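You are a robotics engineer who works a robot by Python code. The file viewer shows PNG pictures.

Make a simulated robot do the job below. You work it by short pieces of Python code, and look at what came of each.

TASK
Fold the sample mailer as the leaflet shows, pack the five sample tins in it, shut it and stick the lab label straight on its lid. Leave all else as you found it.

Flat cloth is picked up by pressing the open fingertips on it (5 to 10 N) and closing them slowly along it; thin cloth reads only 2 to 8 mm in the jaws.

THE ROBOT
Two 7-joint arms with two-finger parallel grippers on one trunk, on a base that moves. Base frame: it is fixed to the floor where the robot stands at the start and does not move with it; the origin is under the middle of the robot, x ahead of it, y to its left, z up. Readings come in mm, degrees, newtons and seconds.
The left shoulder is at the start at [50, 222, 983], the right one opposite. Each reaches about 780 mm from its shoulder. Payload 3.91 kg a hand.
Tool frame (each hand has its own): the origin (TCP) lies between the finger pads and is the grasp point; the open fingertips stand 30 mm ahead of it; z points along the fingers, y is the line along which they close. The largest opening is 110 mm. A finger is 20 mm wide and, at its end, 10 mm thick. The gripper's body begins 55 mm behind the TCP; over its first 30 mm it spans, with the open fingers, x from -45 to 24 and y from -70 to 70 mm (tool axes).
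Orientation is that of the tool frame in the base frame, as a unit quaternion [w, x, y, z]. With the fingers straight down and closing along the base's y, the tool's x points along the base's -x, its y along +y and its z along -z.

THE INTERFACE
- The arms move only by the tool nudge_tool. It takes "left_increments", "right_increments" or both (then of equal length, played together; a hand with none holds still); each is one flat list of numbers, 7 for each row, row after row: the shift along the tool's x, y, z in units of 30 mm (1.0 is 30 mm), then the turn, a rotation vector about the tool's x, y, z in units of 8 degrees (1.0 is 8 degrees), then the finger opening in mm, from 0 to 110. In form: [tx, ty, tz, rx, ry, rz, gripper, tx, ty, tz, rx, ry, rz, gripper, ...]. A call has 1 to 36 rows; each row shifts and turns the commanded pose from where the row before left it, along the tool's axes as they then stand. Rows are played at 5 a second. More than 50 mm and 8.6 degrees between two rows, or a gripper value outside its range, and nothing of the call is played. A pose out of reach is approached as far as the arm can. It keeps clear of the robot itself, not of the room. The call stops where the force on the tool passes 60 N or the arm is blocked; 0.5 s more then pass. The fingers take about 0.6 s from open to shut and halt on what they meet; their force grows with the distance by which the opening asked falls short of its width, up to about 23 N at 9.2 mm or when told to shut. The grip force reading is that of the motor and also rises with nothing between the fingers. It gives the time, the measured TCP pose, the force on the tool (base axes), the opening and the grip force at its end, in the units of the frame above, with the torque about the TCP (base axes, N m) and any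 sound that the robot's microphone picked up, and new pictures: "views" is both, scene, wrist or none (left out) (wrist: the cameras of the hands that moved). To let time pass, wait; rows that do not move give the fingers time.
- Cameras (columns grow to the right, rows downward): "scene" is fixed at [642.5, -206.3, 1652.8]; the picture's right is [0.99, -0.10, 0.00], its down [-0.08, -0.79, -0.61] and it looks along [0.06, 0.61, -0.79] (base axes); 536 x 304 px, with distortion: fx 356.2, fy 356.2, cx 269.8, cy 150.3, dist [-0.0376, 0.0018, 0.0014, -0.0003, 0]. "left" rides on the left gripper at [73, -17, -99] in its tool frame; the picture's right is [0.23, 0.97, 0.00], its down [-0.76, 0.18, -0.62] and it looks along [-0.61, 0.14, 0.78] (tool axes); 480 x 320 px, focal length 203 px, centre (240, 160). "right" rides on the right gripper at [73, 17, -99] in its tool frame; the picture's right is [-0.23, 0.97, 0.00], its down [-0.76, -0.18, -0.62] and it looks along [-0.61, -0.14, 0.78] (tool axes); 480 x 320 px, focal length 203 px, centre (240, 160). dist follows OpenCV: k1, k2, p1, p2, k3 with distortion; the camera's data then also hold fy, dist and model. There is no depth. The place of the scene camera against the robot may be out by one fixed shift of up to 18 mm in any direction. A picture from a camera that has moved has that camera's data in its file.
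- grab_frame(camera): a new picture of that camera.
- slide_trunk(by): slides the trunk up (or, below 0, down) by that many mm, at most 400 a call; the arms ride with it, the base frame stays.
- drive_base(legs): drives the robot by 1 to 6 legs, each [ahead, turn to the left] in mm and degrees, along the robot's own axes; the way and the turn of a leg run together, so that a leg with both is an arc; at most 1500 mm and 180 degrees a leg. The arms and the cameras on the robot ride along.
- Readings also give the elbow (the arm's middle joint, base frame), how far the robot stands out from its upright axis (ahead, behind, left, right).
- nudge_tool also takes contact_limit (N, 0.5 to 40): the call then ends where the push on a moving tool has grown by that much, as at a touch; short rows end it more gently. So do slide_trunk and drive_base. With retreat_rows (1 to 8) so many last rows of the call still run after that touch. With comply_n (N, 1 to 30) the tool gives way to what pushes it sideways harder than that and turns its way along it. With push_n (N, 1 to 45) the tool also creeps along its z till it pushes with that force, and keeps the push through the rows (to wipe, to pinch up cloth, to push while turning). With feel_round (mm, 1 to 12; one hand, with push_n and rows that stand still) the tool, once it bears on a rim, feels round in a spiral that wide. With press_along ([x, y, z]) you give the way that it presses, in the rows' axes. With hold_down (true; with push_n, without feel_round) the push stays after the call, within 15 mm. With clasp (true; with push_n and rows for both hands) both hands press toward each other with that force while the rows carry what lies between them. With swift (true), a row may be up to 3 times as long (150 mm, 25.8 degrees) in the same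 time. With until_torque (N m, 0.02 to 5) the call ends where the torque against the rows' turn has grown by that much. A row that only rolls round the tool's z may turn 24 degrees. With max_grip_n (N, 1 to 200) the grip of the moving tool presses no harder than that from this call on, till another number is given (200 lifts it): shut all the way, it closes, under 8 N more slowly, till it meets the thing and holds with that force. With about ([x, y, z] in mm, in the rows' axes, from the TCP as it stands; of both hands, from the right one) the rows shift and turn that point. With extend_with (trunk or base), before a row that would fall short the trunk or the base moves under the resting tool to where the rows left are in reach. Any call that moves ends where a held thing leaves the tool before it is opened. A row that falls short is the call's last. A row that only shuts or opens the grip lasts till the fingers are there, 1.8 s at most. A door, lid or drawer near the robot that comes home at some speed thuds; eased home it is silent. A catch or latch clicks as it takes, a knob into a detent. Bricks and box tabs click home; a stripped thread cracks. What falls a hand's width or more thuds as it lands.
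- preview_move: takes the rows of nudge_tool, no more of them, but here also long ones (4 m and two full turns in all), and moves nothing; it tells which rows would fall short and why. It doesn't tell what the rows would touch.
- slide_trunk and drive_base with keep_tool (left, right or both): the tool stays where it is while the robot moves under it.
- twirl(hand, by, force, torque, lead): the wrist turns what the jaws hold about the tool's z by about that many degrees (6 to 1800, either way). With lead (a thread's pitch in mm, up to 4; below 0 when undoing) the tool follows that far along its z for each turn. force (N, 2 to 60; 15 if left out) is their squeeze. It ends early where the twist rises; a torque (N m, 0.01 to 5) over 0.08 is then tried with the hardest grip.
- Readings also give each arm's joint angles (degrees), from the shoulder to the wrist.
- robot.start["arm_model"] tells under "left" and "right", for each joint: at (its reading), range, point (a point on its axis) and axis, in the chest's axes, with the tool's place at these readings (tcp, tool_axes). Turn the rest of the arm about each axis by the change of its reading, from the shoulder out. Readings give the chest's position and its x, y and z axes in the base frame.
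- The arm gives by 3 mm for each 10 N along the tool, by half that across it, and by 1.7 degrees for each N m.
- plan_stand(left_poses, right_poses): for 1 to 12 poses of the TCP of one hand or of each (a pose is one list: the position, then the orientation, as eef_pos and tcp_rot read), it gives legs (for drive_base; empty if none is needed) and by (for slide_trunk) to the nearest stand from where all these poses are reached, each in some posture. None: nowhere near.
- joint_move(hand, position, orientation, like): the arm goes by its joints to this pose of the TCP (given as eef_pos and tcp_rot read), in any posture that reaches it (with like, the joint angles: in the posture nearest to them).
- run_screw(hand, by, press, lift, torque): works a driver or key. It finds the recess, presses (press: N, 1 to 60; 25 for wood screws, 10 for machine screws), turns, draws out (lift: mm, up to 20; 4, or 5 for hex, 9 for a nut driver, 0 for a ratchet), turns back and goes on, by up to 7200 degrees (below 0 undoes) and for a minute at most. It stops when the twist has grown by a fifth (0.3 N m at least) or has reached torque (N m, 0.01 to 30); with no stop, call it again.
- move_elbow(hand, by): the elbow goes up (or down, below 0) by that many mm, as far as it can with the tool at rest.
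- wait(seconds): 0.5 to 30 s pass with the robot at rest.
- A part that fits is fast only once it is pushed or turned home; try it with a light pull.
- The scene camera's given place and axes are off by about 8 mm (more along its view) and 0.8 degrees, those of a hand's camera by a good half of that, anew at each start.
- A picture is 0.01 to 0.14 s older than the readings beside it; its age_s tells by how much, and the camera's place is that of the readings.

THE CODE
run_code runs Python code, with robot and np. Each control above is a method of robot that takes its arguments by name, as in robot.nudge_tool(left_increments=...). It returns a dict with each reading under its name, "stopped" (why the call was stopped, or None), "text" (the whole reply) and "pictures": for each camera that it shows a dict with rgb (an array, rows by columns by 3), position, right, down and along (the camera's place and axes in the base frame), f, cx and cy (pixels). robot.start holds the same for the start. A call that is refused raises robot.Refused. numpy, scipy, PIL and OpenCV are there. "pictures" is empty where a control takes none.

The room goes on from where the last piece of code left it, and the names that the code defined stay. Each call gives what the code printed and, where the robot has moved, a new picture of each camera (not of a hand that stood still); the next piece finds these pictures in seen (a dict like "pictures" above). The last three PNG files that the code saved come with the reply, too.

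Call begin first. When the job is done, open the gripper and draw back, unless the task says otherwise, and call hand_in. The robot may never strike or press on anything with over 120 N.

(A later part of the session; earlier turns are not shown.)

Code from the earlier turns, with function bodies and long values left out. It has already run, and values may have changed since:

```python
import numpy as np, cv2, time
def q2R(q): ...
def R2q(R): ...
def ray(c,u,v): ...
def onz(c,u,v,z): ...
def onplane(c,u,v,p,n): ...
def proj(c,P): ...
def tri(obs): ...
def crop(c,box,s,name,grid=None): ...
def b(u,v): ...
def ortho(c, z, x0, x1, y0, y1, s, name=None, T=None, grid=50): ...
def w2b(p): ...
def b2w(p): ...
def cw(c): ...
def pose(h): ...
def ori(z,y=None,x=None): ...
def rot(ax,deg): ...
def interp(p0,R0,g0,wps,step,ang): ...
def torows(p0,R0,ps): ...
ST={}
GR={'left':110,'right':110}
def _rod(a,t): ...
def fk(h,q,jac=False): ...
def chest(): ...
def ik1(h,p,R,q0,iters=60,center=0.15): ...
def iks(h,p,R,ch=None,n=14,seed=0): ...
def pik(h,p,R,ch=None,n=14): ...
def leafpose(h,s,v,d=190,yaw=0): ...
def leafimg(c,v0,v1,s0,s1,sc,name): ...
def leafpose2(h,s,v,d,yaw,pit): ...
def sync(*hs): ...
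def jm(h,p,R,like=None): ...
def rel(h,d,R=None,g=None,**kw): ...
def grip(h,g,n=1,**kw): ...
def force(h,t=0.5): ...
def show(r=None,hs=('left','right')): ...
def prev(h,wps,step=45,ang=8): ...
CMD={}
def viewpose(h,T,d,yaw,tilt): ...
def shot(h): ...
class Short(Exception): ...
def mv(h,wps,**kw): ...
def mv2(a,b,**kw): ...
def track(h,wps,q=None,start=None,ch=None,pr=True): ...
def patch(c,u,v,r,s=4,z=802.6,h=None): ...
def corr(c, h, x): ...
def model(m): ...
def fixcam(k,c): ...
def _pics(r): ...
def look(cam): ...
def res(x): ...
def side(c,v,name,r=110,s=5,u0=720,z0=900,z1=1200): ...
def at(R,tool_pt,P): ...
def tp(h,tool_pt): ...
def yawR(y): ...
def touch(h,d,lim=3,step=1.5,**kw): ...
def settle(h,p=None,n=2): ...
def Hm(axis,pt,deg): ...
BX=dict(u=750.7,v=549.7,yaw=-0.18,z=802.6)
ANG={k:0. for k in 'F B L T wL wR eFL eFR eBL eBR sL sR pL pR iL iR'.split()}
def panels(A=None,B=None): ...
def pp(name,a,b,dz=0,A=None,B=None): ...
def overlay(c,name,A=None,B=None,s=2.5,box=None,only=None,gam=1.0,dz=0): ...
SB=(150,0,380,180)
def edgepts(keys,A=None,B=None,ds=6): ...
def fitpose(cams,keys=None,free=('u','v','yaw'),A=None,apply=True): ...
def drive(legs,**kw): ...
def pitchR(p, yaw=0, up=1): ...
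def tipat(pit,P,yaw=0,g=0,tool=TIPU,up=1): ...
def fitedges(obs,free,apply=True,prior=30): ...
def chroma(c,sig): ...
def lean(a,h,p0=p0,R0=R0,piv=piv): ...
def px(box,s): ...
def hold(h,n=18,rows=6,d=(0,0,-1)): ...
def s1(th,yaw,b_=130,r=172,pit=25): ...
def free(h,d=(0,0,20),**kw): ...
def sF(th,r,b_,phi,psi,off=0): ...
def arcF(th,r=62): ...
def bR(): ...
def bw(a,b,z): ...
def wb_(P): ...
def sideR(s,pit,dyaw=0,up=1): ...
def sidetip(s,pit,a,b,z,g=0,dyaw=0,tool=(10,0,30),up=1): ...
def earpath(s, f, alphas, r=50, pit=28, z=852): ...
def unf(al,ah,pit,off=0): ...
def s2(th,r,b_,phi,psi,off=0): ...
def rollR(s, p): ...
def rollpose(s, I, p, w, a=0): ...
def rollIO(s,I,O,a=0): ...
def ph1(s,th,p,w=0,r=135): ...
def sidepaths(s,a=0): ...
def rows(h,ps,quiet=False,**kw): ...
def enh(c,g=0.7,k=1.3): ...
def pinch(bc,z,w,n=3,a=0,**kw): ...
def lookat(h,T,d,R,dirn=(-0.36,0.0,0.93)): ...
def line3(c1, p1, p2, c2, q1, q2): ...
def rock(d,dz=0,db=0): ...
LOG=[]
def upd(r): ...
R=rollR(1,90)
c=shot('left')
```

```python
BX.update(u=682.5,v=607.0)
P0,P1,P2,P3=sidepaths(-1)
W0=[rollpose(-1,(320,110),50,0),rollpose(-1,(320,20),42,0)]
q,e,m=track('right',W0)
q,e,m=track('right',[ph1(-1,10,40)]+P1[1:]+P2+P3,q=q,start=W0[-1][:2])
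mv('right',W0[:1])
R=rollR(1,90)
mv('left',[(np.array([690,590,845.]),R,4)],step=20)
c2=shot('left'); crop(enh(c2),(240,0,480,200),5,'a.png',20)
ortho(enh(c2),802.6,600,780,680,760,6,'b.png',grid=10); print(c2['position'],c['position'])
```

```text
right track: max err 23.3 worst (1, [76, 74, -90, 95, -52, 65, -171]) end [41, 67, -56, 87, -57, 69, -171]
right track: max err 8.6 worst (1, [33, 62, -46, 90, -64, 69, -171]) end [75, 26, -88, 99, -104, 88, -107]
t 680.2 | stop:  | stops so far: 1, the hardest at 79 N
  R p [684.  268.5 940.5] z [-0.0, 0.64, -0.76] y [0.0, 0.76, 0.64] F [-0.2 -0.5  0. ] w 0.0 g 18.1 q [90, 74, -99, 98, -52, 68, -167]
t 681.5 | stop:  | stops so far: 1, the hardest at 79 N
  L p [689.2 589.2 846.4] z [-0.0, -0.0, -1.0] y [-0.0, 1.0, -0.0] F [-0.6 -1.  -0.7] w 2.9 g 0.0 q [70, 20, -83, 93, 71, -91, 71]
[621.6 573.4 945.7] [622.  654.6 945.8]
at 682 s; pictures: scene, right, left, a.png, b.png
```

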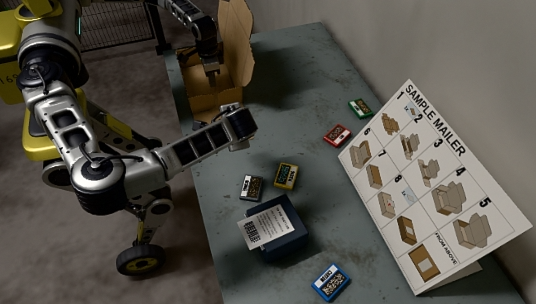

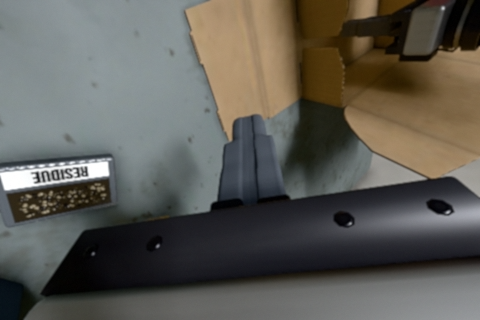

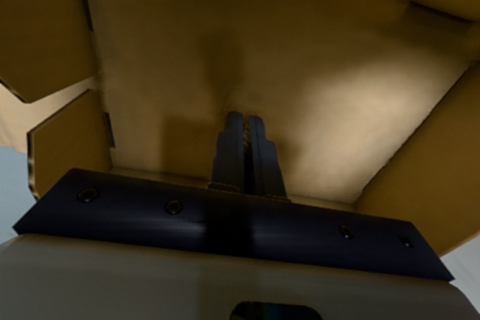

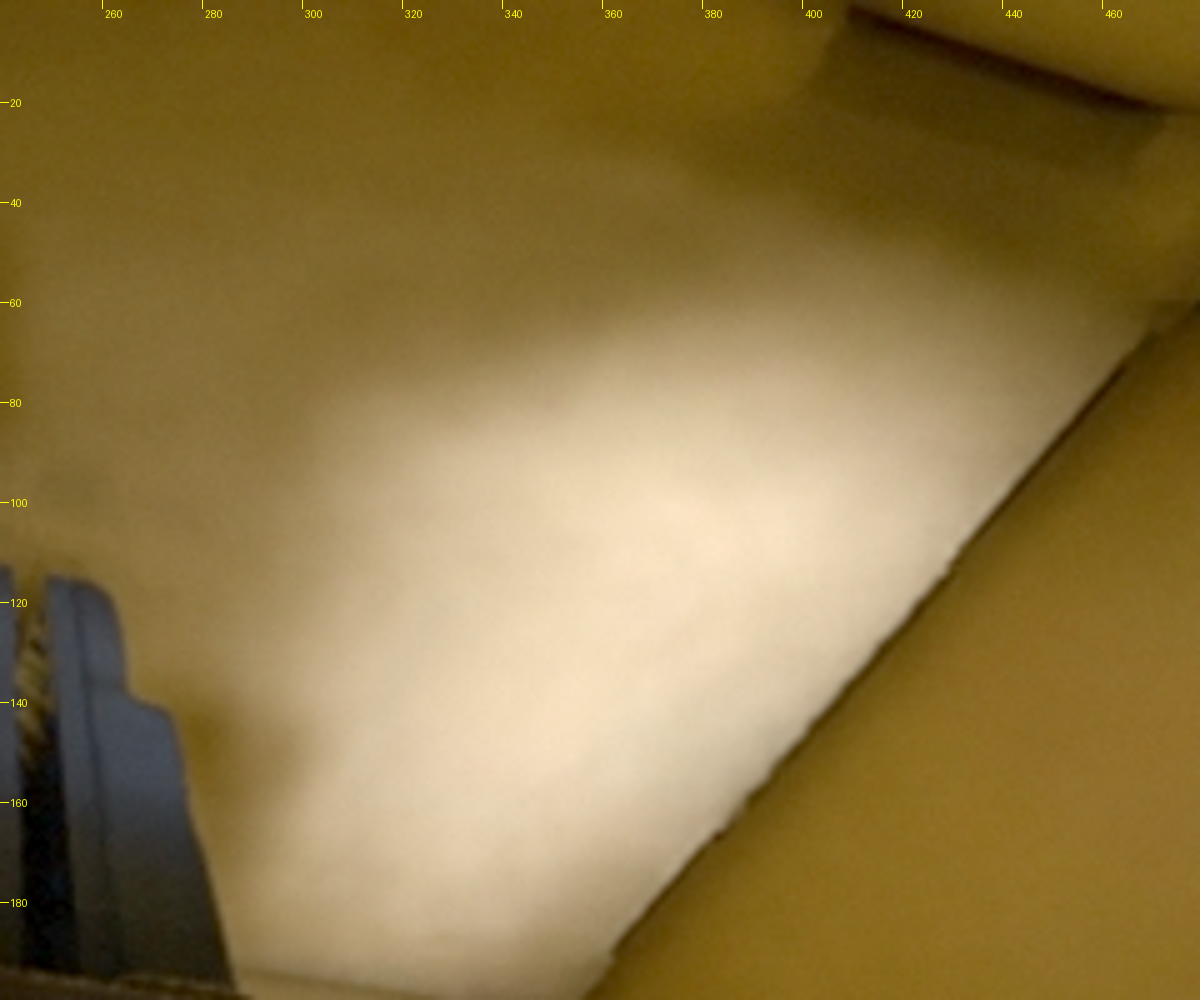

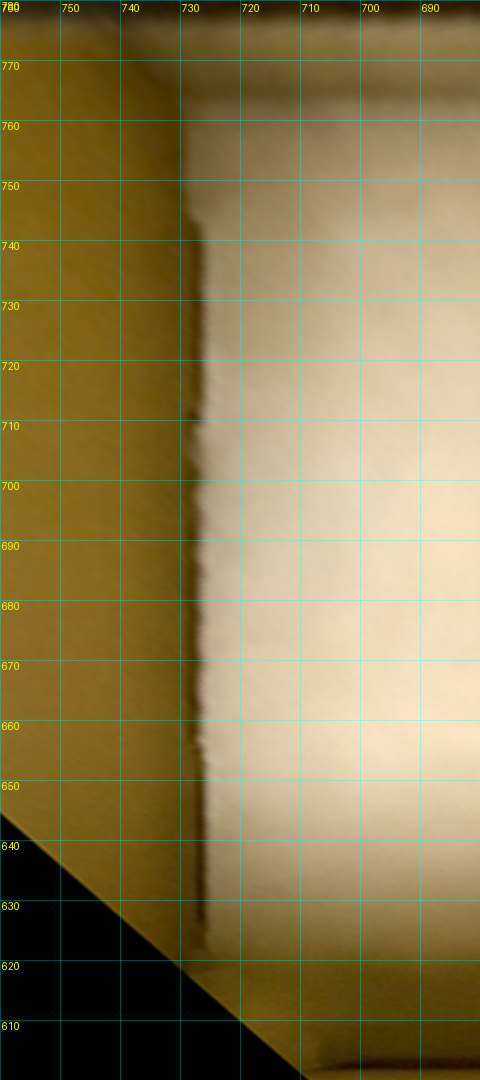

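```python
R=rollR(1,90)
mv('left',[(np.array([685,640,925.]),R,0),(bw(0,113,918),R,0)],step=30)
settle('left')
t=touch('left',[0,0,-20],lim=2,step=1.5); print(t,pose('left')[0],b2w(ST['left_ft_force']))
r=upd(robot.nudge_tool(left_increments=[0,0,0,0,0,0,0]*10,push_n=15)); sync('left'); print(r['text'])
print(pose('left')[0])
free('left',[0,0,10])
t=touch('left',[0,0,-20],lim=2,step=1.5); print(t,pose('left')[0],b2w(ST['left_ft_force']))
free('left',[0,0,10])
mv('left',[(bw(0,137,915),R,0)],quiet=True);settle('left')
t=touch('left',[0,0,-15],lim=2,step=1.5); print(t,pose('left')[0],b2w(ST['left_ft_force']))
free('left',[0,0,20])
```

```text
t 683.9 | stop:  | stops so far: 1, the hardest at 79 N
  L p [682.  721.3 918.5] z [-0.0, -0.0, -1.0] y [-0.0, 1.0, -0.0] F [-0.3 -0.6 -0.5] w 0.3 g 18.4 q [74, 44, -76, 108, 80, -96, 62]
t 687.3 | stop: stopped in row 8 (left hand): the force on the tool changed by as much as was asked; the commanded pose now li | stops so far: 1, the hardest at 79 N
  L p [682.6 722.1 910.8] z [-0.0, -0.0, -1.0] y [-0.0, 1.0, -0.0] F [-0.1 -0.2  1.8] w 0.3 g 18.1 q [73, 44, -76, 108, 79, -96, 62]
True [682.6 722.1 910.8] [-0.1 -0.2  1.8]
t: 689.5
left_eef_pos: [512.1, 848.5, 907.8]
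left_tcp_rot: [0.001, -0.106, 0.994, -0.001]
left_ft_force: [-2.3, -3.1, 14.9]
left_mean force: [-1.6, -1.52, 12.66]
left_wrist_torque: [0.06, 0.15, 0.02]
left_width: 0.3
left_grip_force: 18.2
left_joint angles: [72.7, 43.7, -76.2, 107.7, 78.7, -95.1, 61.5]
left_elbow: [308.7, 1055.3, 1073.3]
right_eef_pos: [610.0, 408.4, 939.2]
right_tcp_rot: [-0.038, -0.101, 0.934, 0.341]
right_ft_force: [0.0, 0.6, -0.7]
right_mean force: [0.11, 0.07, -0.16]
right_wrist_torque: [-0.01, -0.01, 0.0]
right_width: 0.0
right_grip_force: 18.0
right_joint angles: [89.7, 73.8, -99.4, 97.8, -51.9, 67.1, -166.9]
right_elbow: [397.6, 134.4, 1132.3]
left joints allow a turn about the tool's z of: [230.0, -110.0]
trunk travel left (down, up): [-380.0, 103.0]
robot x, y, heading: [134.8, 594.5, 12.6]
stands out: [467.0, 293.0, 479.0, 563.0]
chest position: [139.0, 590.6, 1136.9]
chest axes: [[0.9754, 0.2205, 0.0015], [-0.2205, 0.9754, 0.0007], [-0.0013, -0.001, 1.0]]
stops so far: 1, the hardest at 79 N
[682.4 718.7 907.8]
t 691.2 | stop: stopped in row 3 (left hand): the force on the tool changed by as much as was asked; the commanded pose now li | stops so far: 1, the hardest at 79 N
  L p [683.8 720.5 910.2] z [-0.0, -0.0, -1.0] y [-0.0, 1.0, -0.0] F [-0.9 -0.   1.2] w 0.3 g 18.1 q [73, 44, -76, 108, 79, -96, 62]
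True [683.8 720.5 910.2] [-0.9 -0.   1.2]
t 695.6 | stop: stopped in row 6 (left hand): the force on the tool changed by as much as was asked; the commanded pose now li | stops so far: 1, the hardest at 79 N
  L p [684.7 743.7 908.7] z [-0.0, -0.0, -1.0] y [-0.0, 1.0, -0.0] F [-0.7  0.5  0.6] w 0.3 g 17.7 q [72, 47, -75, 108, 79, -95, 58]
True [684.7 743.7 908.7] [-0.7  0.5  0.6]
at 696 s; pictures: scene, left
```

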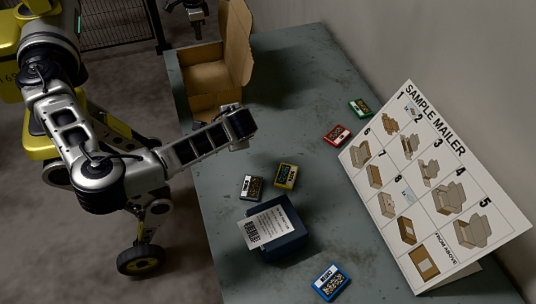

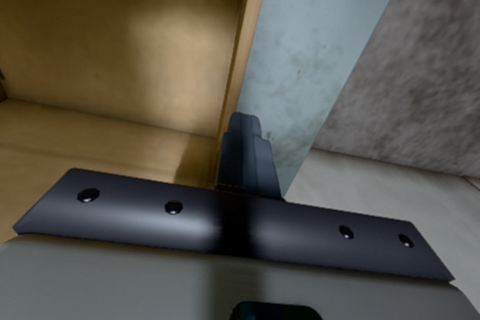

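```python
def shot(h):
    upd(robot.wait(seconds=0.5)); c=look(h); c['pose']=pose(h); return c
KNOWN=('left','right','t:','trunk travel','robot x','stands out','chest','stopped','stops so far','taken')
def upd(r):
    ST.update({k:v for k,v in r.items() if k not in('pictures',)})
    for l in r.get('text','').split('\n'):
        if l.strip() and (not l.startswith(KNOWN) or any(w in l.lower() for w in('click','sound','heard','thud','crack','microphone','snap'))):
            LOG.append((r.get('t'),l)); print('  !! ',r.get('t'),l[:200])
    return r
hi=rollpose(-1,(320,240),50,0)
o=pik('right',hi[0],hi[1])
cp,cR=chest()
q0,err,mar,pts=ik1('right',cR.T@(hi[0]-cp),cR.T@hi[1],[80,69,-82,90,125,-70,10]); print(q0,err,mar)
q,e,m=track('right',W0,q=q0,start=hi[:2])
q,e,m=track('right',[ph1(-1,10,40)]+P1[1:],q=q,start=W0[-1][:2])
q,e,m=track('right',P2+P3,q=q,start=P1[-1][:2])
track('right',[hi])
```

```text
r [ 80  73 -64  98 125 -88  29] margin 27 elbow [ 424.   50. 1127.]
r [  73   71  -55   98  -57   90 -149] margin 23 elbow [ 427.   51. 1116.]
r [ 136   -8  133   98 -118  -96  -62] margin 14 elbow [ 533.  357. 1339.]
r [-23 140  -1  98   3  65 163] margin 7 elbow [ 424.  137. 1339.]
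[ 88.2  73.5 -73.8  97.5 127.3 -86.1  27.9] 2.6953833978011874e-13 28.883286857902007
right track: max err 0.0 worst (32, [58, 70, -80, 87, 132, -63, -4]) end [58, 70, -80, 87, 132, -63, -4]
right track: max err 0.0 worst (33, [56, 68, -79, 90, 131, -60, -1]) end [64, 59, -75, 107, 116, -54, 33]
right track: max err 0.0 worst (36, [83, 25, -99, 99, 82, -79, 76]) end [84, 26, -99, 99, 82, -79, 75]
right track: max err 0.0 worst (8, [90, 75, -95, 99, -52, 71, -164]) end [96, 74, -83, 98, -51, 84, -154]
at 696 s; pictures: none, as the robot has not moved
```

```python
def jpath(h,q0,q1,n=12):
    cp,cR=chest()
    for t in np.linspace(0,1,n):
        p,R,pts=fk(h,np.array(q0)*(1-t)+np.array(q1)*t); print(np.round(cR@(p+R@[0,0,30])+cp),end=' ')
    print()
mv('right',[hi])
jpath('right',ST['right_joint angles'],q0)
jm('right',hi[0],hi[1],like=q0)
GR['right']=0
mv('right',W0[:1])
c=shot('right'); overlay(enh(c),'a.png')
```

```text
t 697.4 | stop:  | stops so far: 1, the hardest at 79 N
  R p [ 685.8  268.  1067.5] z [-0.0, 0.64, -0.77] y [0.0, 0.77, 0.64] F [0.3 0.3 0.4] w 0.0 g 17.8 q [101, 73, -89, 96, -49, 83, -154]
[ 687.  288. 1043.] [ 716.  337. 1106.] [ 750.  354. 1176.] [ 790.  339. 1236.] [ 832.  301. 1270.] [ 869.  254. 1270.] [ 893.  214. 1236.] [ 897.  194. 1179.] [ 876.  199. 1117.] [ 829.  224. 1066.] [ 762.  258. 1039.] [ 683.  287. 1043.] 
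t 702.3 | stop:  | stops so far: 1, the hardest at 79 N
  R p [ 682.4  266.6 1063.9] z [-0.0, 0.64, -0.76] y [0.01, 0.76, 0.64] F [ 0.1 -0.2  0.4] w 0.0 g 18.0 q [84, 73, -68, 97, 126, -87, 29]
t 704.1 | stop:  | stops so far: 1, the hardest at 79 N
  R p [684.5 264.8 937. ] z [0.0, 0.64, -0.77] y [0.0, 0.77, 0.64] F [0.6 0.7 0.6] w 0.0 g 18.2 q [69, 74, -75, 97, 122, -72, 16]
at 705 s; pictures: scene, right, a.png
```

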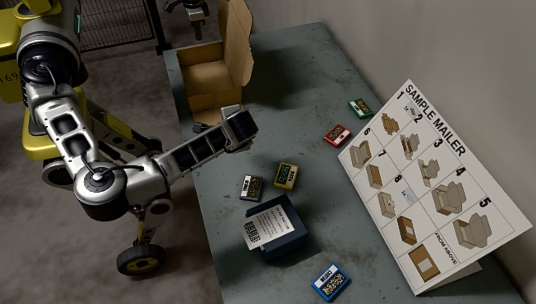

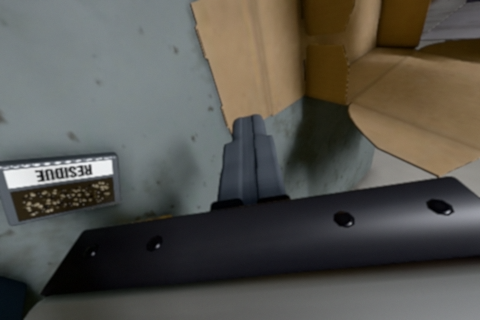

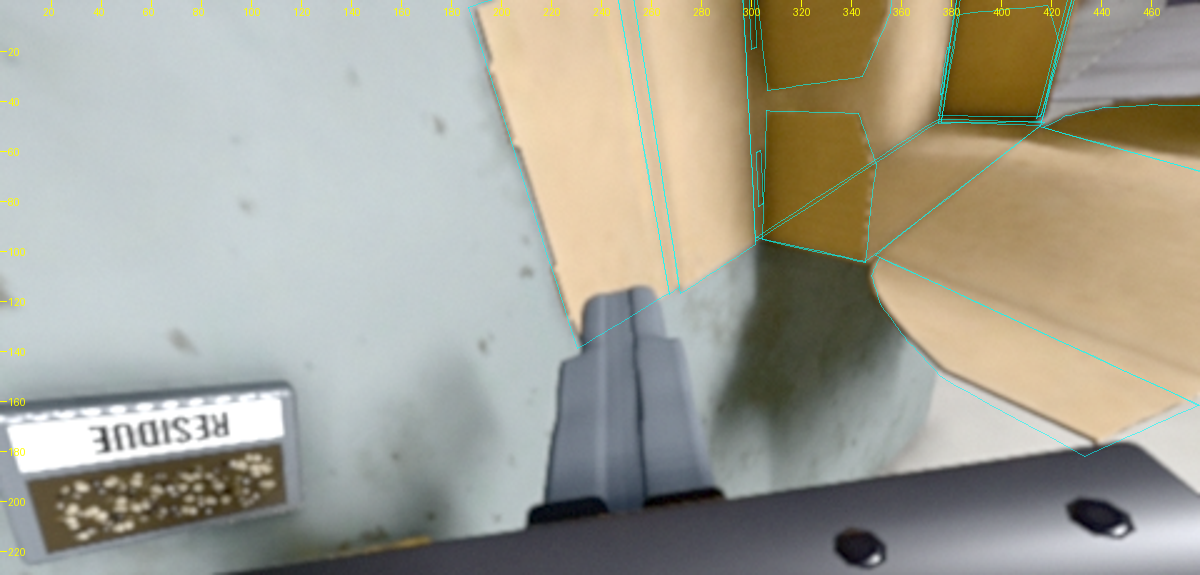

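```python
R=rollR(1,90)
mv('left',[(np.array([682.5,731,925.]),R,30)],quiet=True); settle('left')
mv('left',[(np.array([682.5,731,860.]),R,30)],step=8,contact_limit=6); settle('left')
grip('left',0,2,max_grip_n=200); sync('left')
p0L,R0L=CMD['left']; piv=np.array([682.5,735,799.4])
def rolled(d,up=1.0):
    Q=rot([1,0,0],-d) if d else np.eye(3); return (piv+Q@(p0L-piv)+[0,0,up],Q@R0L,0)
mv('left',[rolled(8)],ang=1.5,tail=2); print(b2w(ST['left_wrist_torque']).round(2).tolist())
c=shot('right'); overlay(enh(c),'a.png')
```

```text
t 709.5 | stop:  | stops so far: 1, the hardest at 79 N
  L p [680.9 729.4 859.5] z [-0.0, -0.0, -1.0] y [-0.0, 1.0, -0.0] F [-0.3  0.3  0.3] w 30.1 g 0.1 q [67, 45, -78, 106, 73, -90, 59]
t 711.7 | stop:  | stops so far: 1, the hardest at 79 N
  L p [682.1 731.2 860.1] z [0.0, 0.0, -1.0] y [-0.0, 1.0, 0.0] F [ 0.6 -0.2  0.3] w 8.8 g 22.8 q [67, 45, -78, 106, 73, -90, 59]
t 713.4 | stop:  | stops so far: 1, the hardest at 79 N
  L p [682.7 740.4 858.9] z [-0.0, -0.13, -0.99] y [0.0, 0.99, -0.13] F [ 0.7 -0.2  0.3] w 8.8 g 23.1 q [64, 50, -74, 107, 78, -84, 54]
[0.14, -0.01, 0.02]
at 714 s; pictures: scene, left, a.png
```

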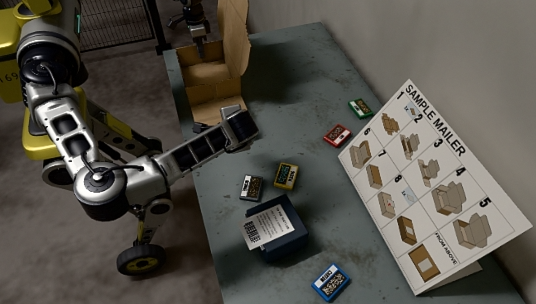

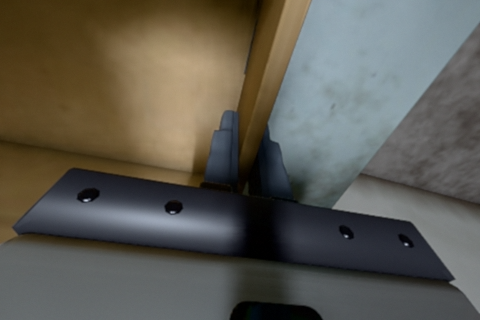

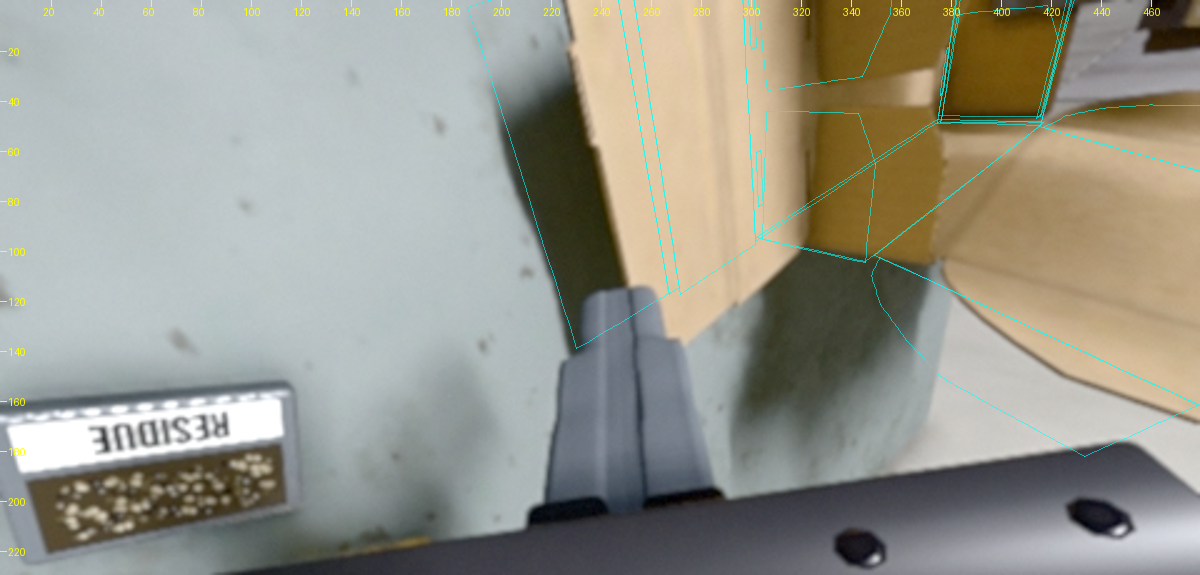

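```python
for uv in((233,40),(243,80)): print(onplane(c,*uv,[0,330,0],[0,1,0]))
mv('right',[rollpose(-1,(318,16),42,0)],step=15); settle('right')
T=ph1(-1,10,42)
mv('right',[T],step=6,contact_limit=5)
print('tip',tp('right',[0,0,30]),'low corner',tp('right',[0,-10,30]),tp('right',[0,10,30]))
c=shot('right'); overlay(enh(c),'a.png')
```

```text
[640.7 330.  855.1]
[674.4 330.  856.4]
t 715.7 | stop:  | stops so far: 1, the hardest at 79 N
  R p [683.9 265.1 840.6] z [0.0, 0.74, -0.67] y [-0.0, 0.67, 0.74] F [-0.  -0.1 -0.1] w 0.0 g 18.1 q [58, 69, -80, 86, 132, -63, -4]
t 719.6 | stop:  | stops so far: 1, the hardest at 79 N
  R p [683.7 318.9 835.4] z [-0.0, 0.74, -0.67] y [-0.0, 0.67, 0.74] F [ 0.5 -0.4  0.3] w 0.0 g 18.1 q [58, 65, -81, 92, 127, -56, 4]
tip [683.7 341.2 815.3] low corner [683.7 334.5 807.9] [683.7 347.9 822.7]
at 720 s; pictures: scene, right, a.png
```

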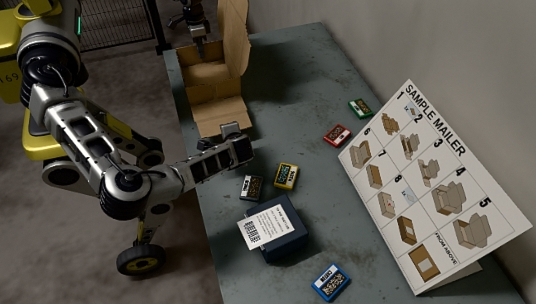

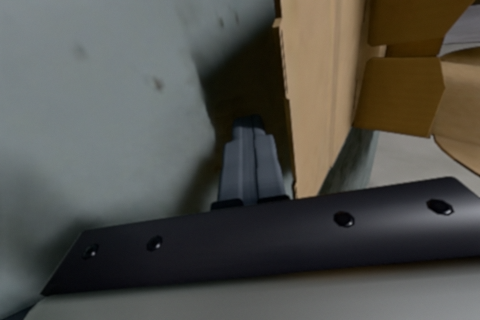

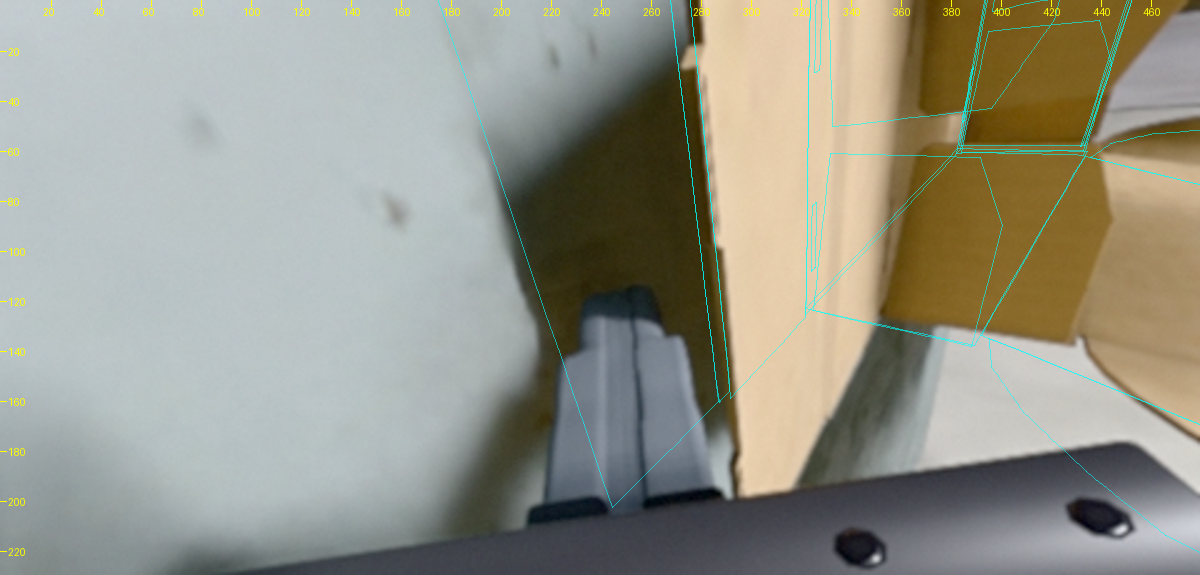

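```python
rel('right',[0,6,-2],quiet=True)
mv('left',[rolled(3,0.5)],ang=1.0,tail=2); print(b2w(ST['left_wrist_torque']).round(2).tolist(), b2w(ST['right_ft_force']))
grip('left',30,3)
mv('left',[(np.array([682.5,733,925.]),R0L,30)],step=15)
c=shot('right'); overlay(enh(c),'a.png'); overlay(look('scene'),'b.png',box=SB,s=4)
RHL=pitchR(72,0,-1)
print(RHL.round(2).tolist())
HL=(np.array([659.8,607+50,833.6]),RHL,70)
track('left',[(HL[0]+[-8,0,90],RHL,70),HL])
```

```text
t 722.2 | stop:  | stops so far: 1, the hardest at 79 N
  L p [683.  734.8 859.5] z [-0.0, -0.05, -1.0] y [-0.0, 1.0, -0.05] F [1.6 1.7 2.5] w 8.8 g 23.1 q [66, 47, -76, 107, 75, -88, 58]
[0.05, 0.09, -0.01] [-0.5 -0.1  0.2]
t 723.2 | stop:  | stops so far: 1, the hardest at 79 N
  L p [681.1 735.4 858.1] z [-0.0, -0.05, -1.0] y [-0.0, 1.0, -0.05] F [-0.   0.9 -0.6] w 29.7 g 0.2 q [66, 47, -76, 107, 75, -88, 58]
t 724.7 | stop:  | stops so far: 1, the hardest at 79 N
  L p [683.5 732.2 922.5] z [0.0, 0.0, -1.0] y [-0.0, 1.0, 0.0] F [-0.1 -0.5  0.9] w 29.7 g 0.1 q [73, 45, -74, 108, 80, -97, 61]
[[-0.95, -0.0, 0.31], [0.0, 1.0, 0.0], [-0.31, 0.0, -0.95]]
left track: max err 0.0 worst (19, [79, 39, -87, 125, 64, -91, 85]) end [73, 37, -97, 118, 51, -80, 86]
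at 725 s; pictures: scene, right, left, a.png, b.png
```

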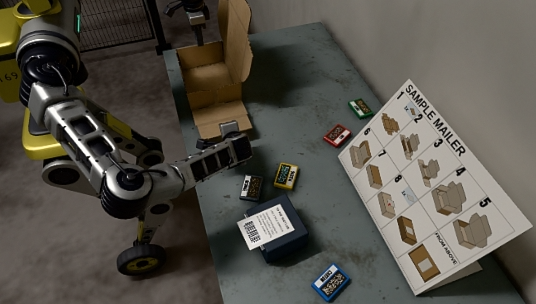

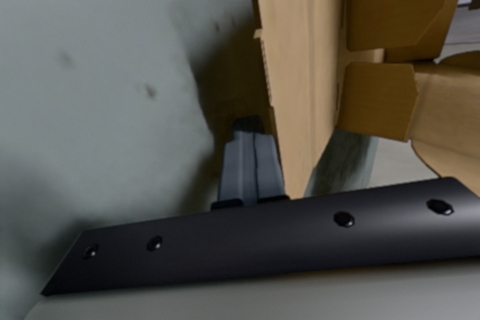

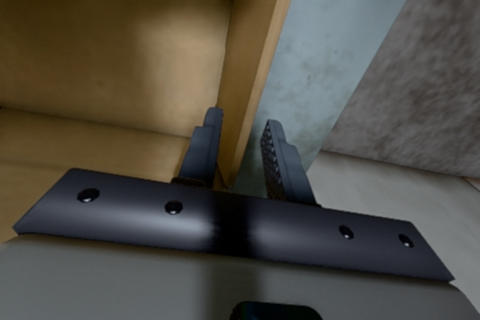

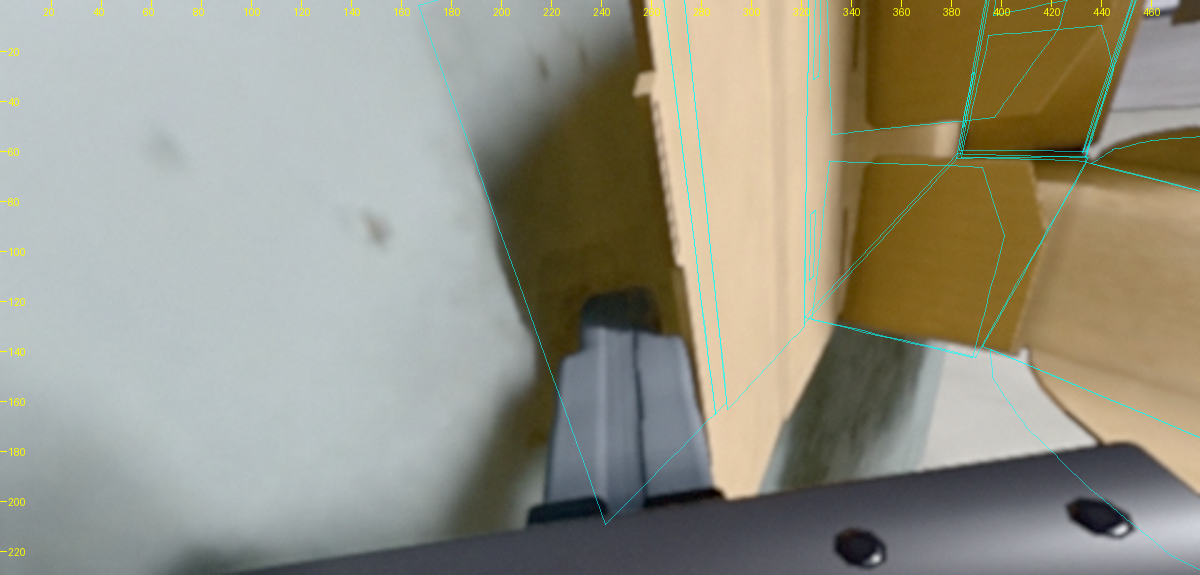

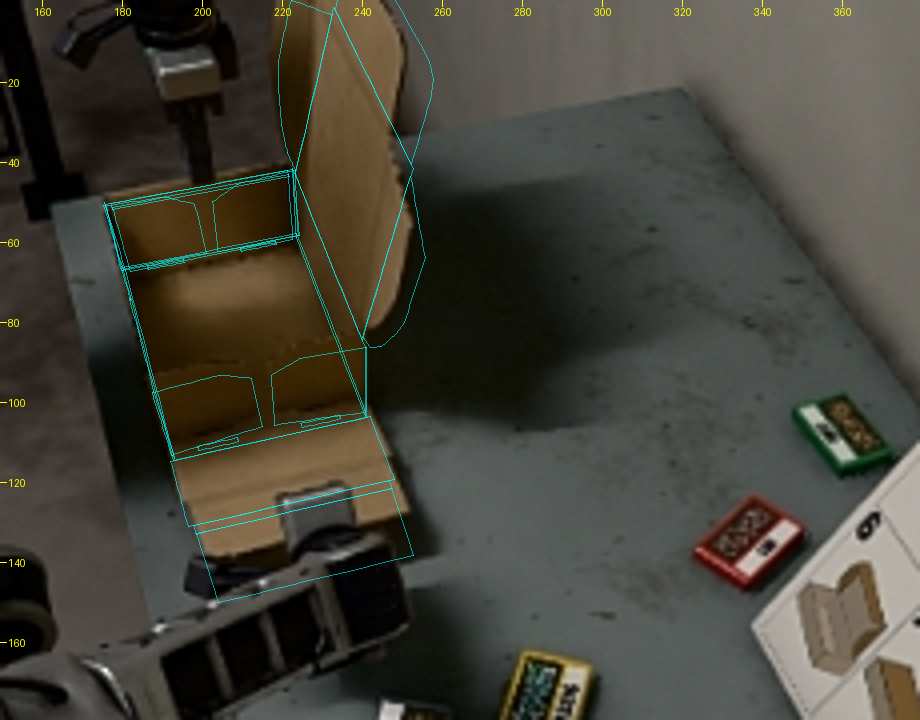

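```python
HL=(np.array([660.0,607+42,833.6]),RHL,64)
mv('left',[(HL[0]+[-8,0,95],RHL,64)]); settle('left')
mv('left',[(HL[0]+[0,0,22],RHL,64)],step=12,contact_limit=4)
mv('left',[(HL[0]+[0,0,-2],RHL,64)],step=2,contact_limit=9)
hold('left',20)
c=shot('right'); ANG['sR']=15; fitpose([c],['sR','iR','eFR','eBR'],free=('v','sR'),apply=False); overlay(enh(c),'a.png')
```

```text
t 726.2 | stop:  | stops so far: 1, the hardest at 79 N
  L p [650.2 644.7 927.7] z [0.31, 0.0, -0.95] y [-0.0, 1.0, -0.0] F [ 0.9 -0.2  0. ] w 63.6 g 0.1 q [73, 35, -78, 125, 62, -98, 84]
t 730.7 | stop:  | stops so far: 1, the hardest at 79 N
  L p [659.5 649.2 854.7] z [0.31, -0.0, -0.95] y [-0.0, 1.0, -0.0] F [ 0.5  0.4 -0.6] w 63.6 g 0.0 q [66, 36, -85, 120, 51, -89, 82]
t 733.3 | stop:  | stops so far: 1, the hardest at 79 N
  L p [659.3 649.  834. ] z [0.31, 0.0, -0.95] y [-0.01, 1.0, 0.0] F [0.  0.2 6.5] w 63.5 g 0.2 q [64, 36, -86, 118, 48, -87, 82]
t 734.7 | stop:  | stops so far: 1, the hardest at 79 N
  L p [659.2 649.  833.8] z [0.32, 0.0, -0.95] y [-0.0, 1.0, -0.0] F [-2.6  1.5 19.7] w 63.5 g 0.0 q [64, 36, -86, 118, 48, -87, 82]
fit {'v': 629.5, 'sR': 10.6} 6.0
at 735 s; pictures: scene, left, a.png
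```

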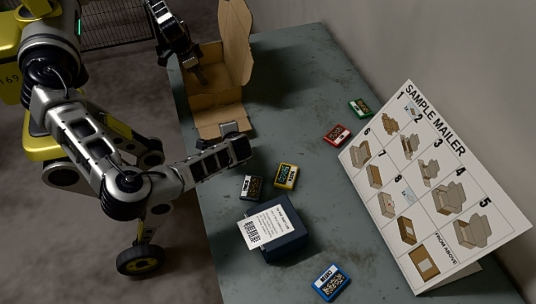

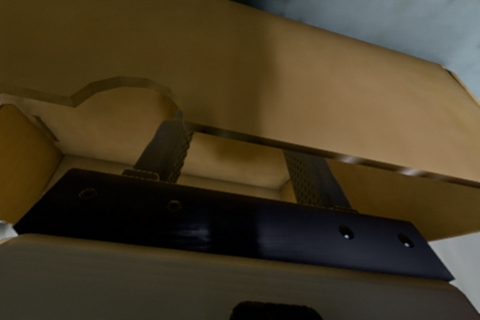

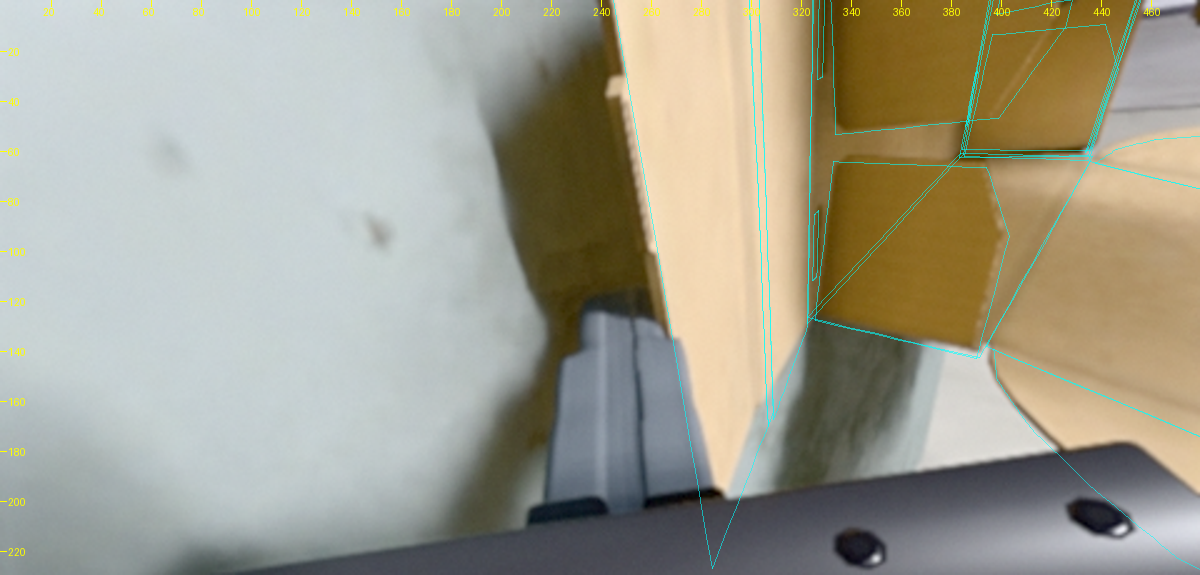

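```python
P0,P1,P2,P3=sidepaths(-1)
for w in P1[1:4]:
    r=mv('right',[w],step=5,contact_limit=8)
    if r['stopped']: break
if not r['stopped']:
  for w in P1[4:]:
    r=mv('right',[w],step=5,contact_limit=8)
    if r['stopped']: break
show(None,('left',))
ANG['sR']=88
c=shot('right'); overlay(enh(c),'a.png'); overlay(look('scene'),'b.png',box=SB,s=4)
```

```text
t 736.9 | stop:  | stops so far: 1, the hardest at 79 N
  R p [682.4 320.7 844.4] z [-0.0, 0.77, -0.64] y [-0.0, 0.64, 0.77] F [-0.9 -0.3  0.1] w 0.0 g 18.0 q [58, 66, -79, 93, 129, -57, 3]
t 738.9 | stop:  | stops so far: 1, the hardest at 79 N
  R p [682.2 334.6 878.5] z [-0.0, 0.76, -0.64] y [-0.0, 0.64, 0.76] F [ 1.2 -0.6  0.5] w 0.0 g 18.3 q [61, 67, -78, 98, 127, -58, 10]
t 741.0 | stop:  | stops so far: 1, the hardest at 79 N
  R p [681.6 355.7 906.9] z [-0.0, 0.76, -0.64] y [-0.0, 0.64, 0.76] F [ 0.3  0.  -0.7] w 0.0 g 18.0 q [64, 67, -77, 102, 125, -58, 17]
t 742.6 | stop:  | stops so far: 1, the hardest at 79 N
  R p [682.8 375.6 923.1] z [-0.0, 0.76, -0.64] y [-0.0, 0.64, 0.76] F [-1.2 -1.3 -0.4] w 19.8 g 0.0 q [66, 65, -77, 104, 123, -57, 22]
t 744.0 | stop:  | stops so far: 1, the hardest at 79 N
  R p [681.1 400.  927.1] z [-0.0, 0.76, -0.64] y [-0.0, 0.64, 0.76] F [ 0.3 -0.8  0.4] w 44.7 g 0.0 q [67, 62, -78, 106, 121, -54, 27]
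t 745.6 | stop:  | stops so far: 1, the hardest at 79 N
  R p [681.3 428.5 926.4] z [0.0, 0.77, -0.64] y [-0.0, 0.64, 0.77] F [ 0.3 -0.6  1.2] w 61.9 g 0.1 q [68, 59, -79, 107, 117, -52, 32]
  L p [659.3 649.  833.8] z [0.32, 0.0, -0.95] y [-0.0, 1.0, 0.0] F [-3.4  3.7 20. ] w 63.5 g 0.1 q [64, 36, -86, 118, 48, -87, 82]
at 746 s; pictures: scene, right, a.png, b.png
```

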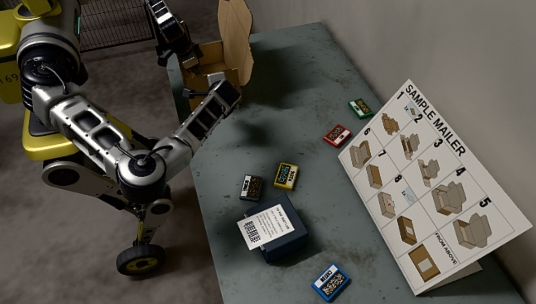

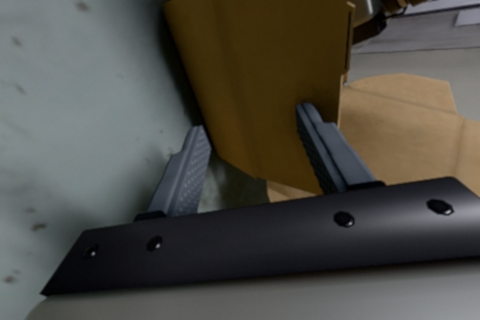

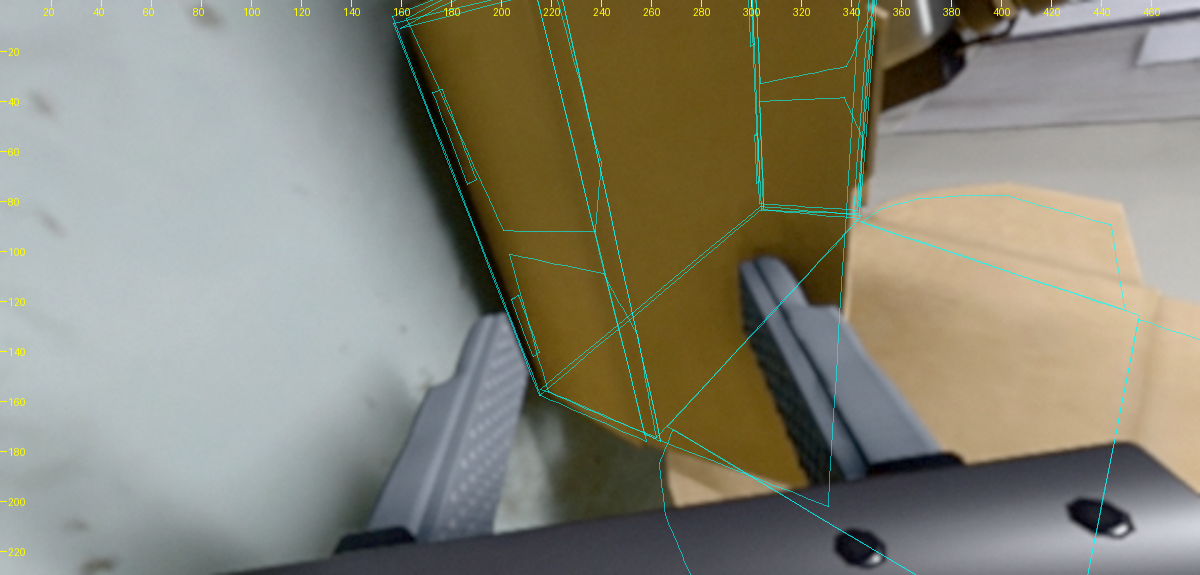

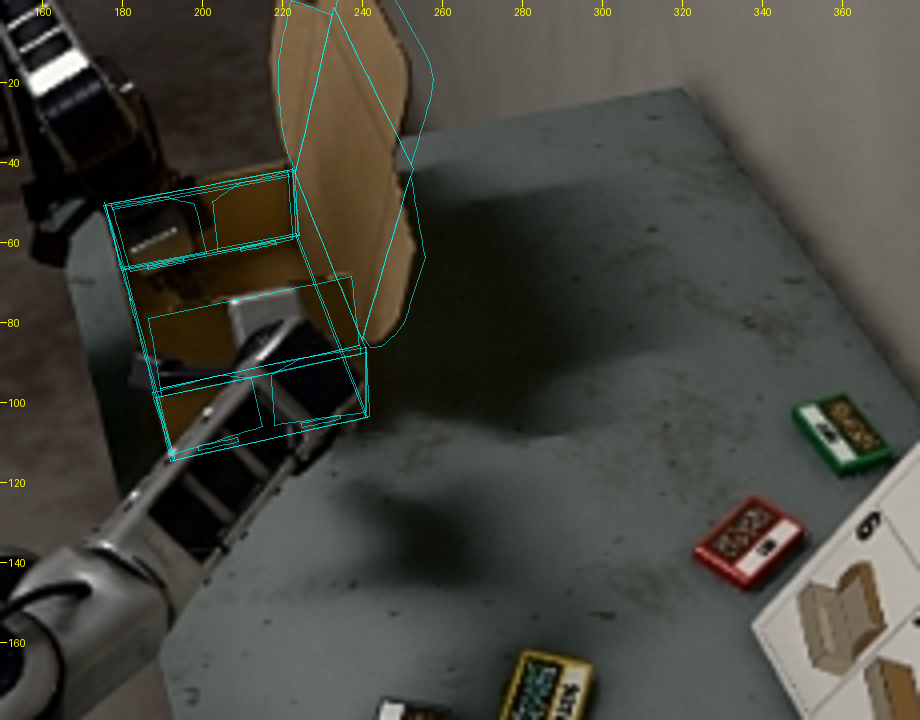

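```python
for w in P2:
    r=mv('right',[w],step=5,contact_limit=9)
    if r['stopped']: break
show(None,('left',))
ANG.update(sR=90,pR=50,iR=50)
c=shot('right'); overlay(enh(c),'a.png'); cl=look('left'); overlay(enh(cl),'b.png')
```

```text
t 747.7 | stop:  | stops so far: 1, the hardest at 79 N
  R p [681.  454.8 918.3] z [0.0, 0.77, -0.64] y [-0.0, 0.64, 0.77] F [-0.2 -1.7  1.1] w 72.5 g 0.0 q [67, 55, -80, 107, 114, -49, 36]
t 749.1 | stop:  | stops so far: 1, the hardest at 79 N
  R p [681.7 476.9 910.5] z [0.0, 0.7, -0.72] y [-0.0, 0.72, 0.7] F [-0.  -3.   0.8] w 77.6 g 0.0 q [74, 50, -86, 108, 107, -50, 46]
t 750.4 | stop:  | stops so far: 1, the hardest at 79 N
  R p [680.9 492.8 903.7] z [0.01, 0.53, -0.85] y [0.0, 0.85, 0.53] F [ 0.  -0.9  1.8] w 76.4 g 0.1 q [81, 43, -91, 108, 96, -56, 60]
t 751.5 | stop:  | stops so far: 1, the hardest at 79 N
  R p [682.4 500.1 895. ] z [0.0, 0.35, -0.94] y [-0.0, 0.94, 0.35] F [-0.9  0.1  2.2] w 72.7 g 0.8 q [85, 36, -94, 105, 91, -65, 68]
  L p [659.3 648.9 833.8] z [0.32, 0.0, -0.95] y [-0.0, 1.0, 0.0] F [-2.4  2.4 18.7] w 63.5 g 0.0 q [64, 36, -86, 118, 48, -87, 82]
at 752 s; pictures: scene, right, a.png, b.png
```

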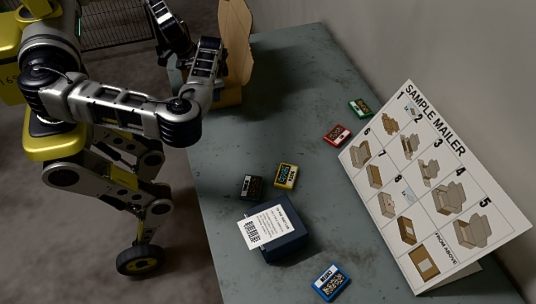

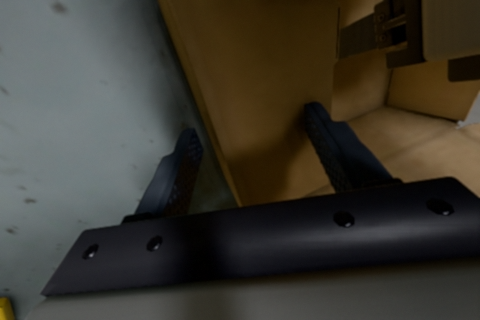

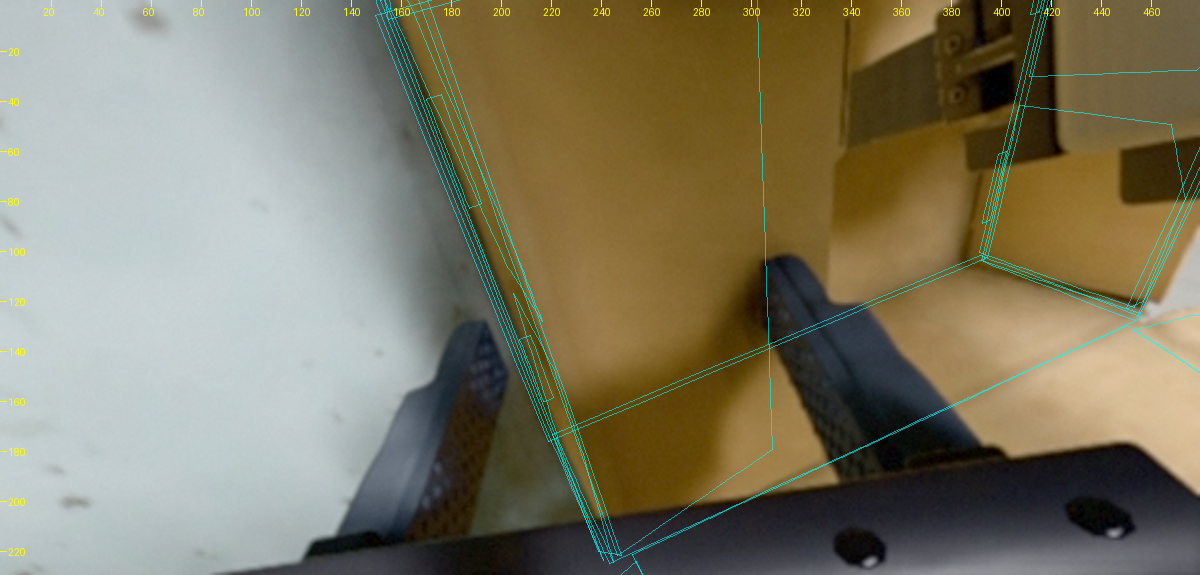

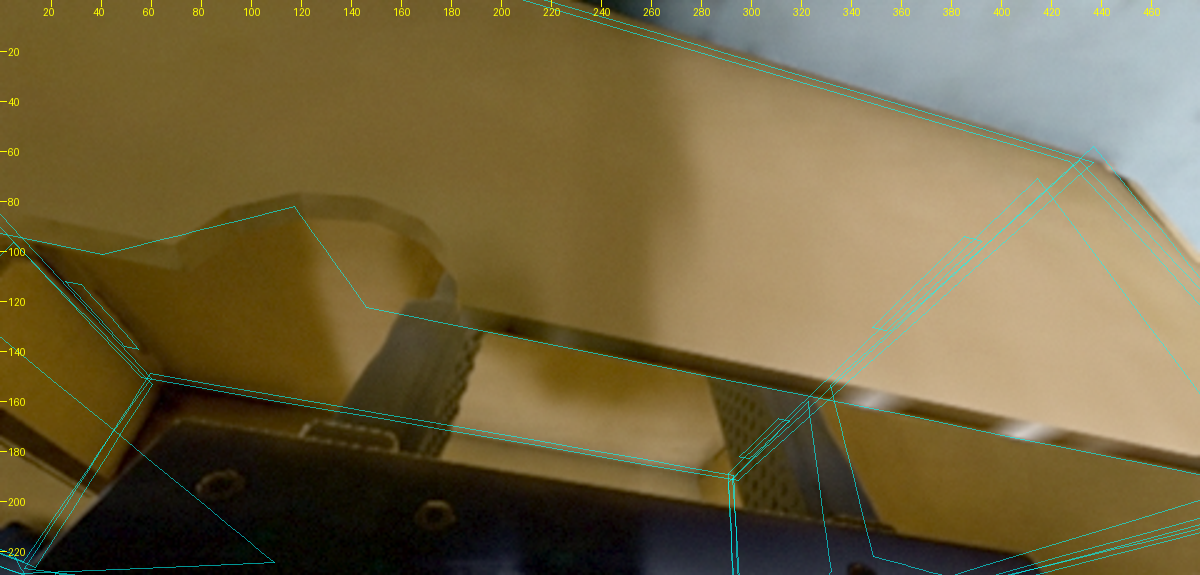

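```python
def arc(s,gs):
    out=[]
    for g in gs:
        t=np.radians(g); I=(116-52*np.cos(t),75-52*np.sin(t))
        Oz=np.interp(g,[0,20,45,62,90],[52,45,34,28.5,23]); Ob=np.interp(g,[0,30,90],[131.5,130.2,129.8])
        out.append(rollIO(s,I,(Ob,Oz)))
    return out
gs=[5,12,19,25,31,36.5,41.5,46,50.5,54.5,58.5,62.5,66.5]
A=arc(-1,gs); print([round(a[2],1) for a in A])
r=rows('right',A[:7]+[A[6]])
r=rows('right',A[7:]+[A[-1]])
show(None,('left',))
c=shot('right'); crop(enh(c),(100,0,420,220),3.5,'a.png',20)
```

```text
[70.1, 67.9, 65.1, 62.4, 59.3, 56.3, 53.3, 50.4, 47.2, 44.3, 41.2, 38.0, 34.7]
t 754.1 | stop:  | stops so far: 1, the hardest at 79 N
  R p [681.5 502.3 871. ] z [0.0, 0.1, -1.0] y [-0.0, 1.0, 0.1] F [0.1 2.6 1.4] w 53.9 g 1.7 q [87, 26, -101, 100, 87, -73, 75]
t 755.6 | stop:  | stops so far: 1, the hardest at 79 N
  R p [681.  497.8 860.9] z [0.01, -0.0, -1.0] y [0.0, 1.0, -0.0] F [-0.5  2.3  2. ] w 35.0 g 0.6 q [87, 23, -103, 98, 86, -77, 76]
  L p [659.4 648.8 833.8] z [0.32, 0.0, -0.95] y [-0.0, 1.0, 0.0] F [-3.4  3.9 20.9] w 63.5 g 0.1 q [64, 36, -86, 118, 48, -87, 82]
at 756 s; pictures: scene, right, a.png
```

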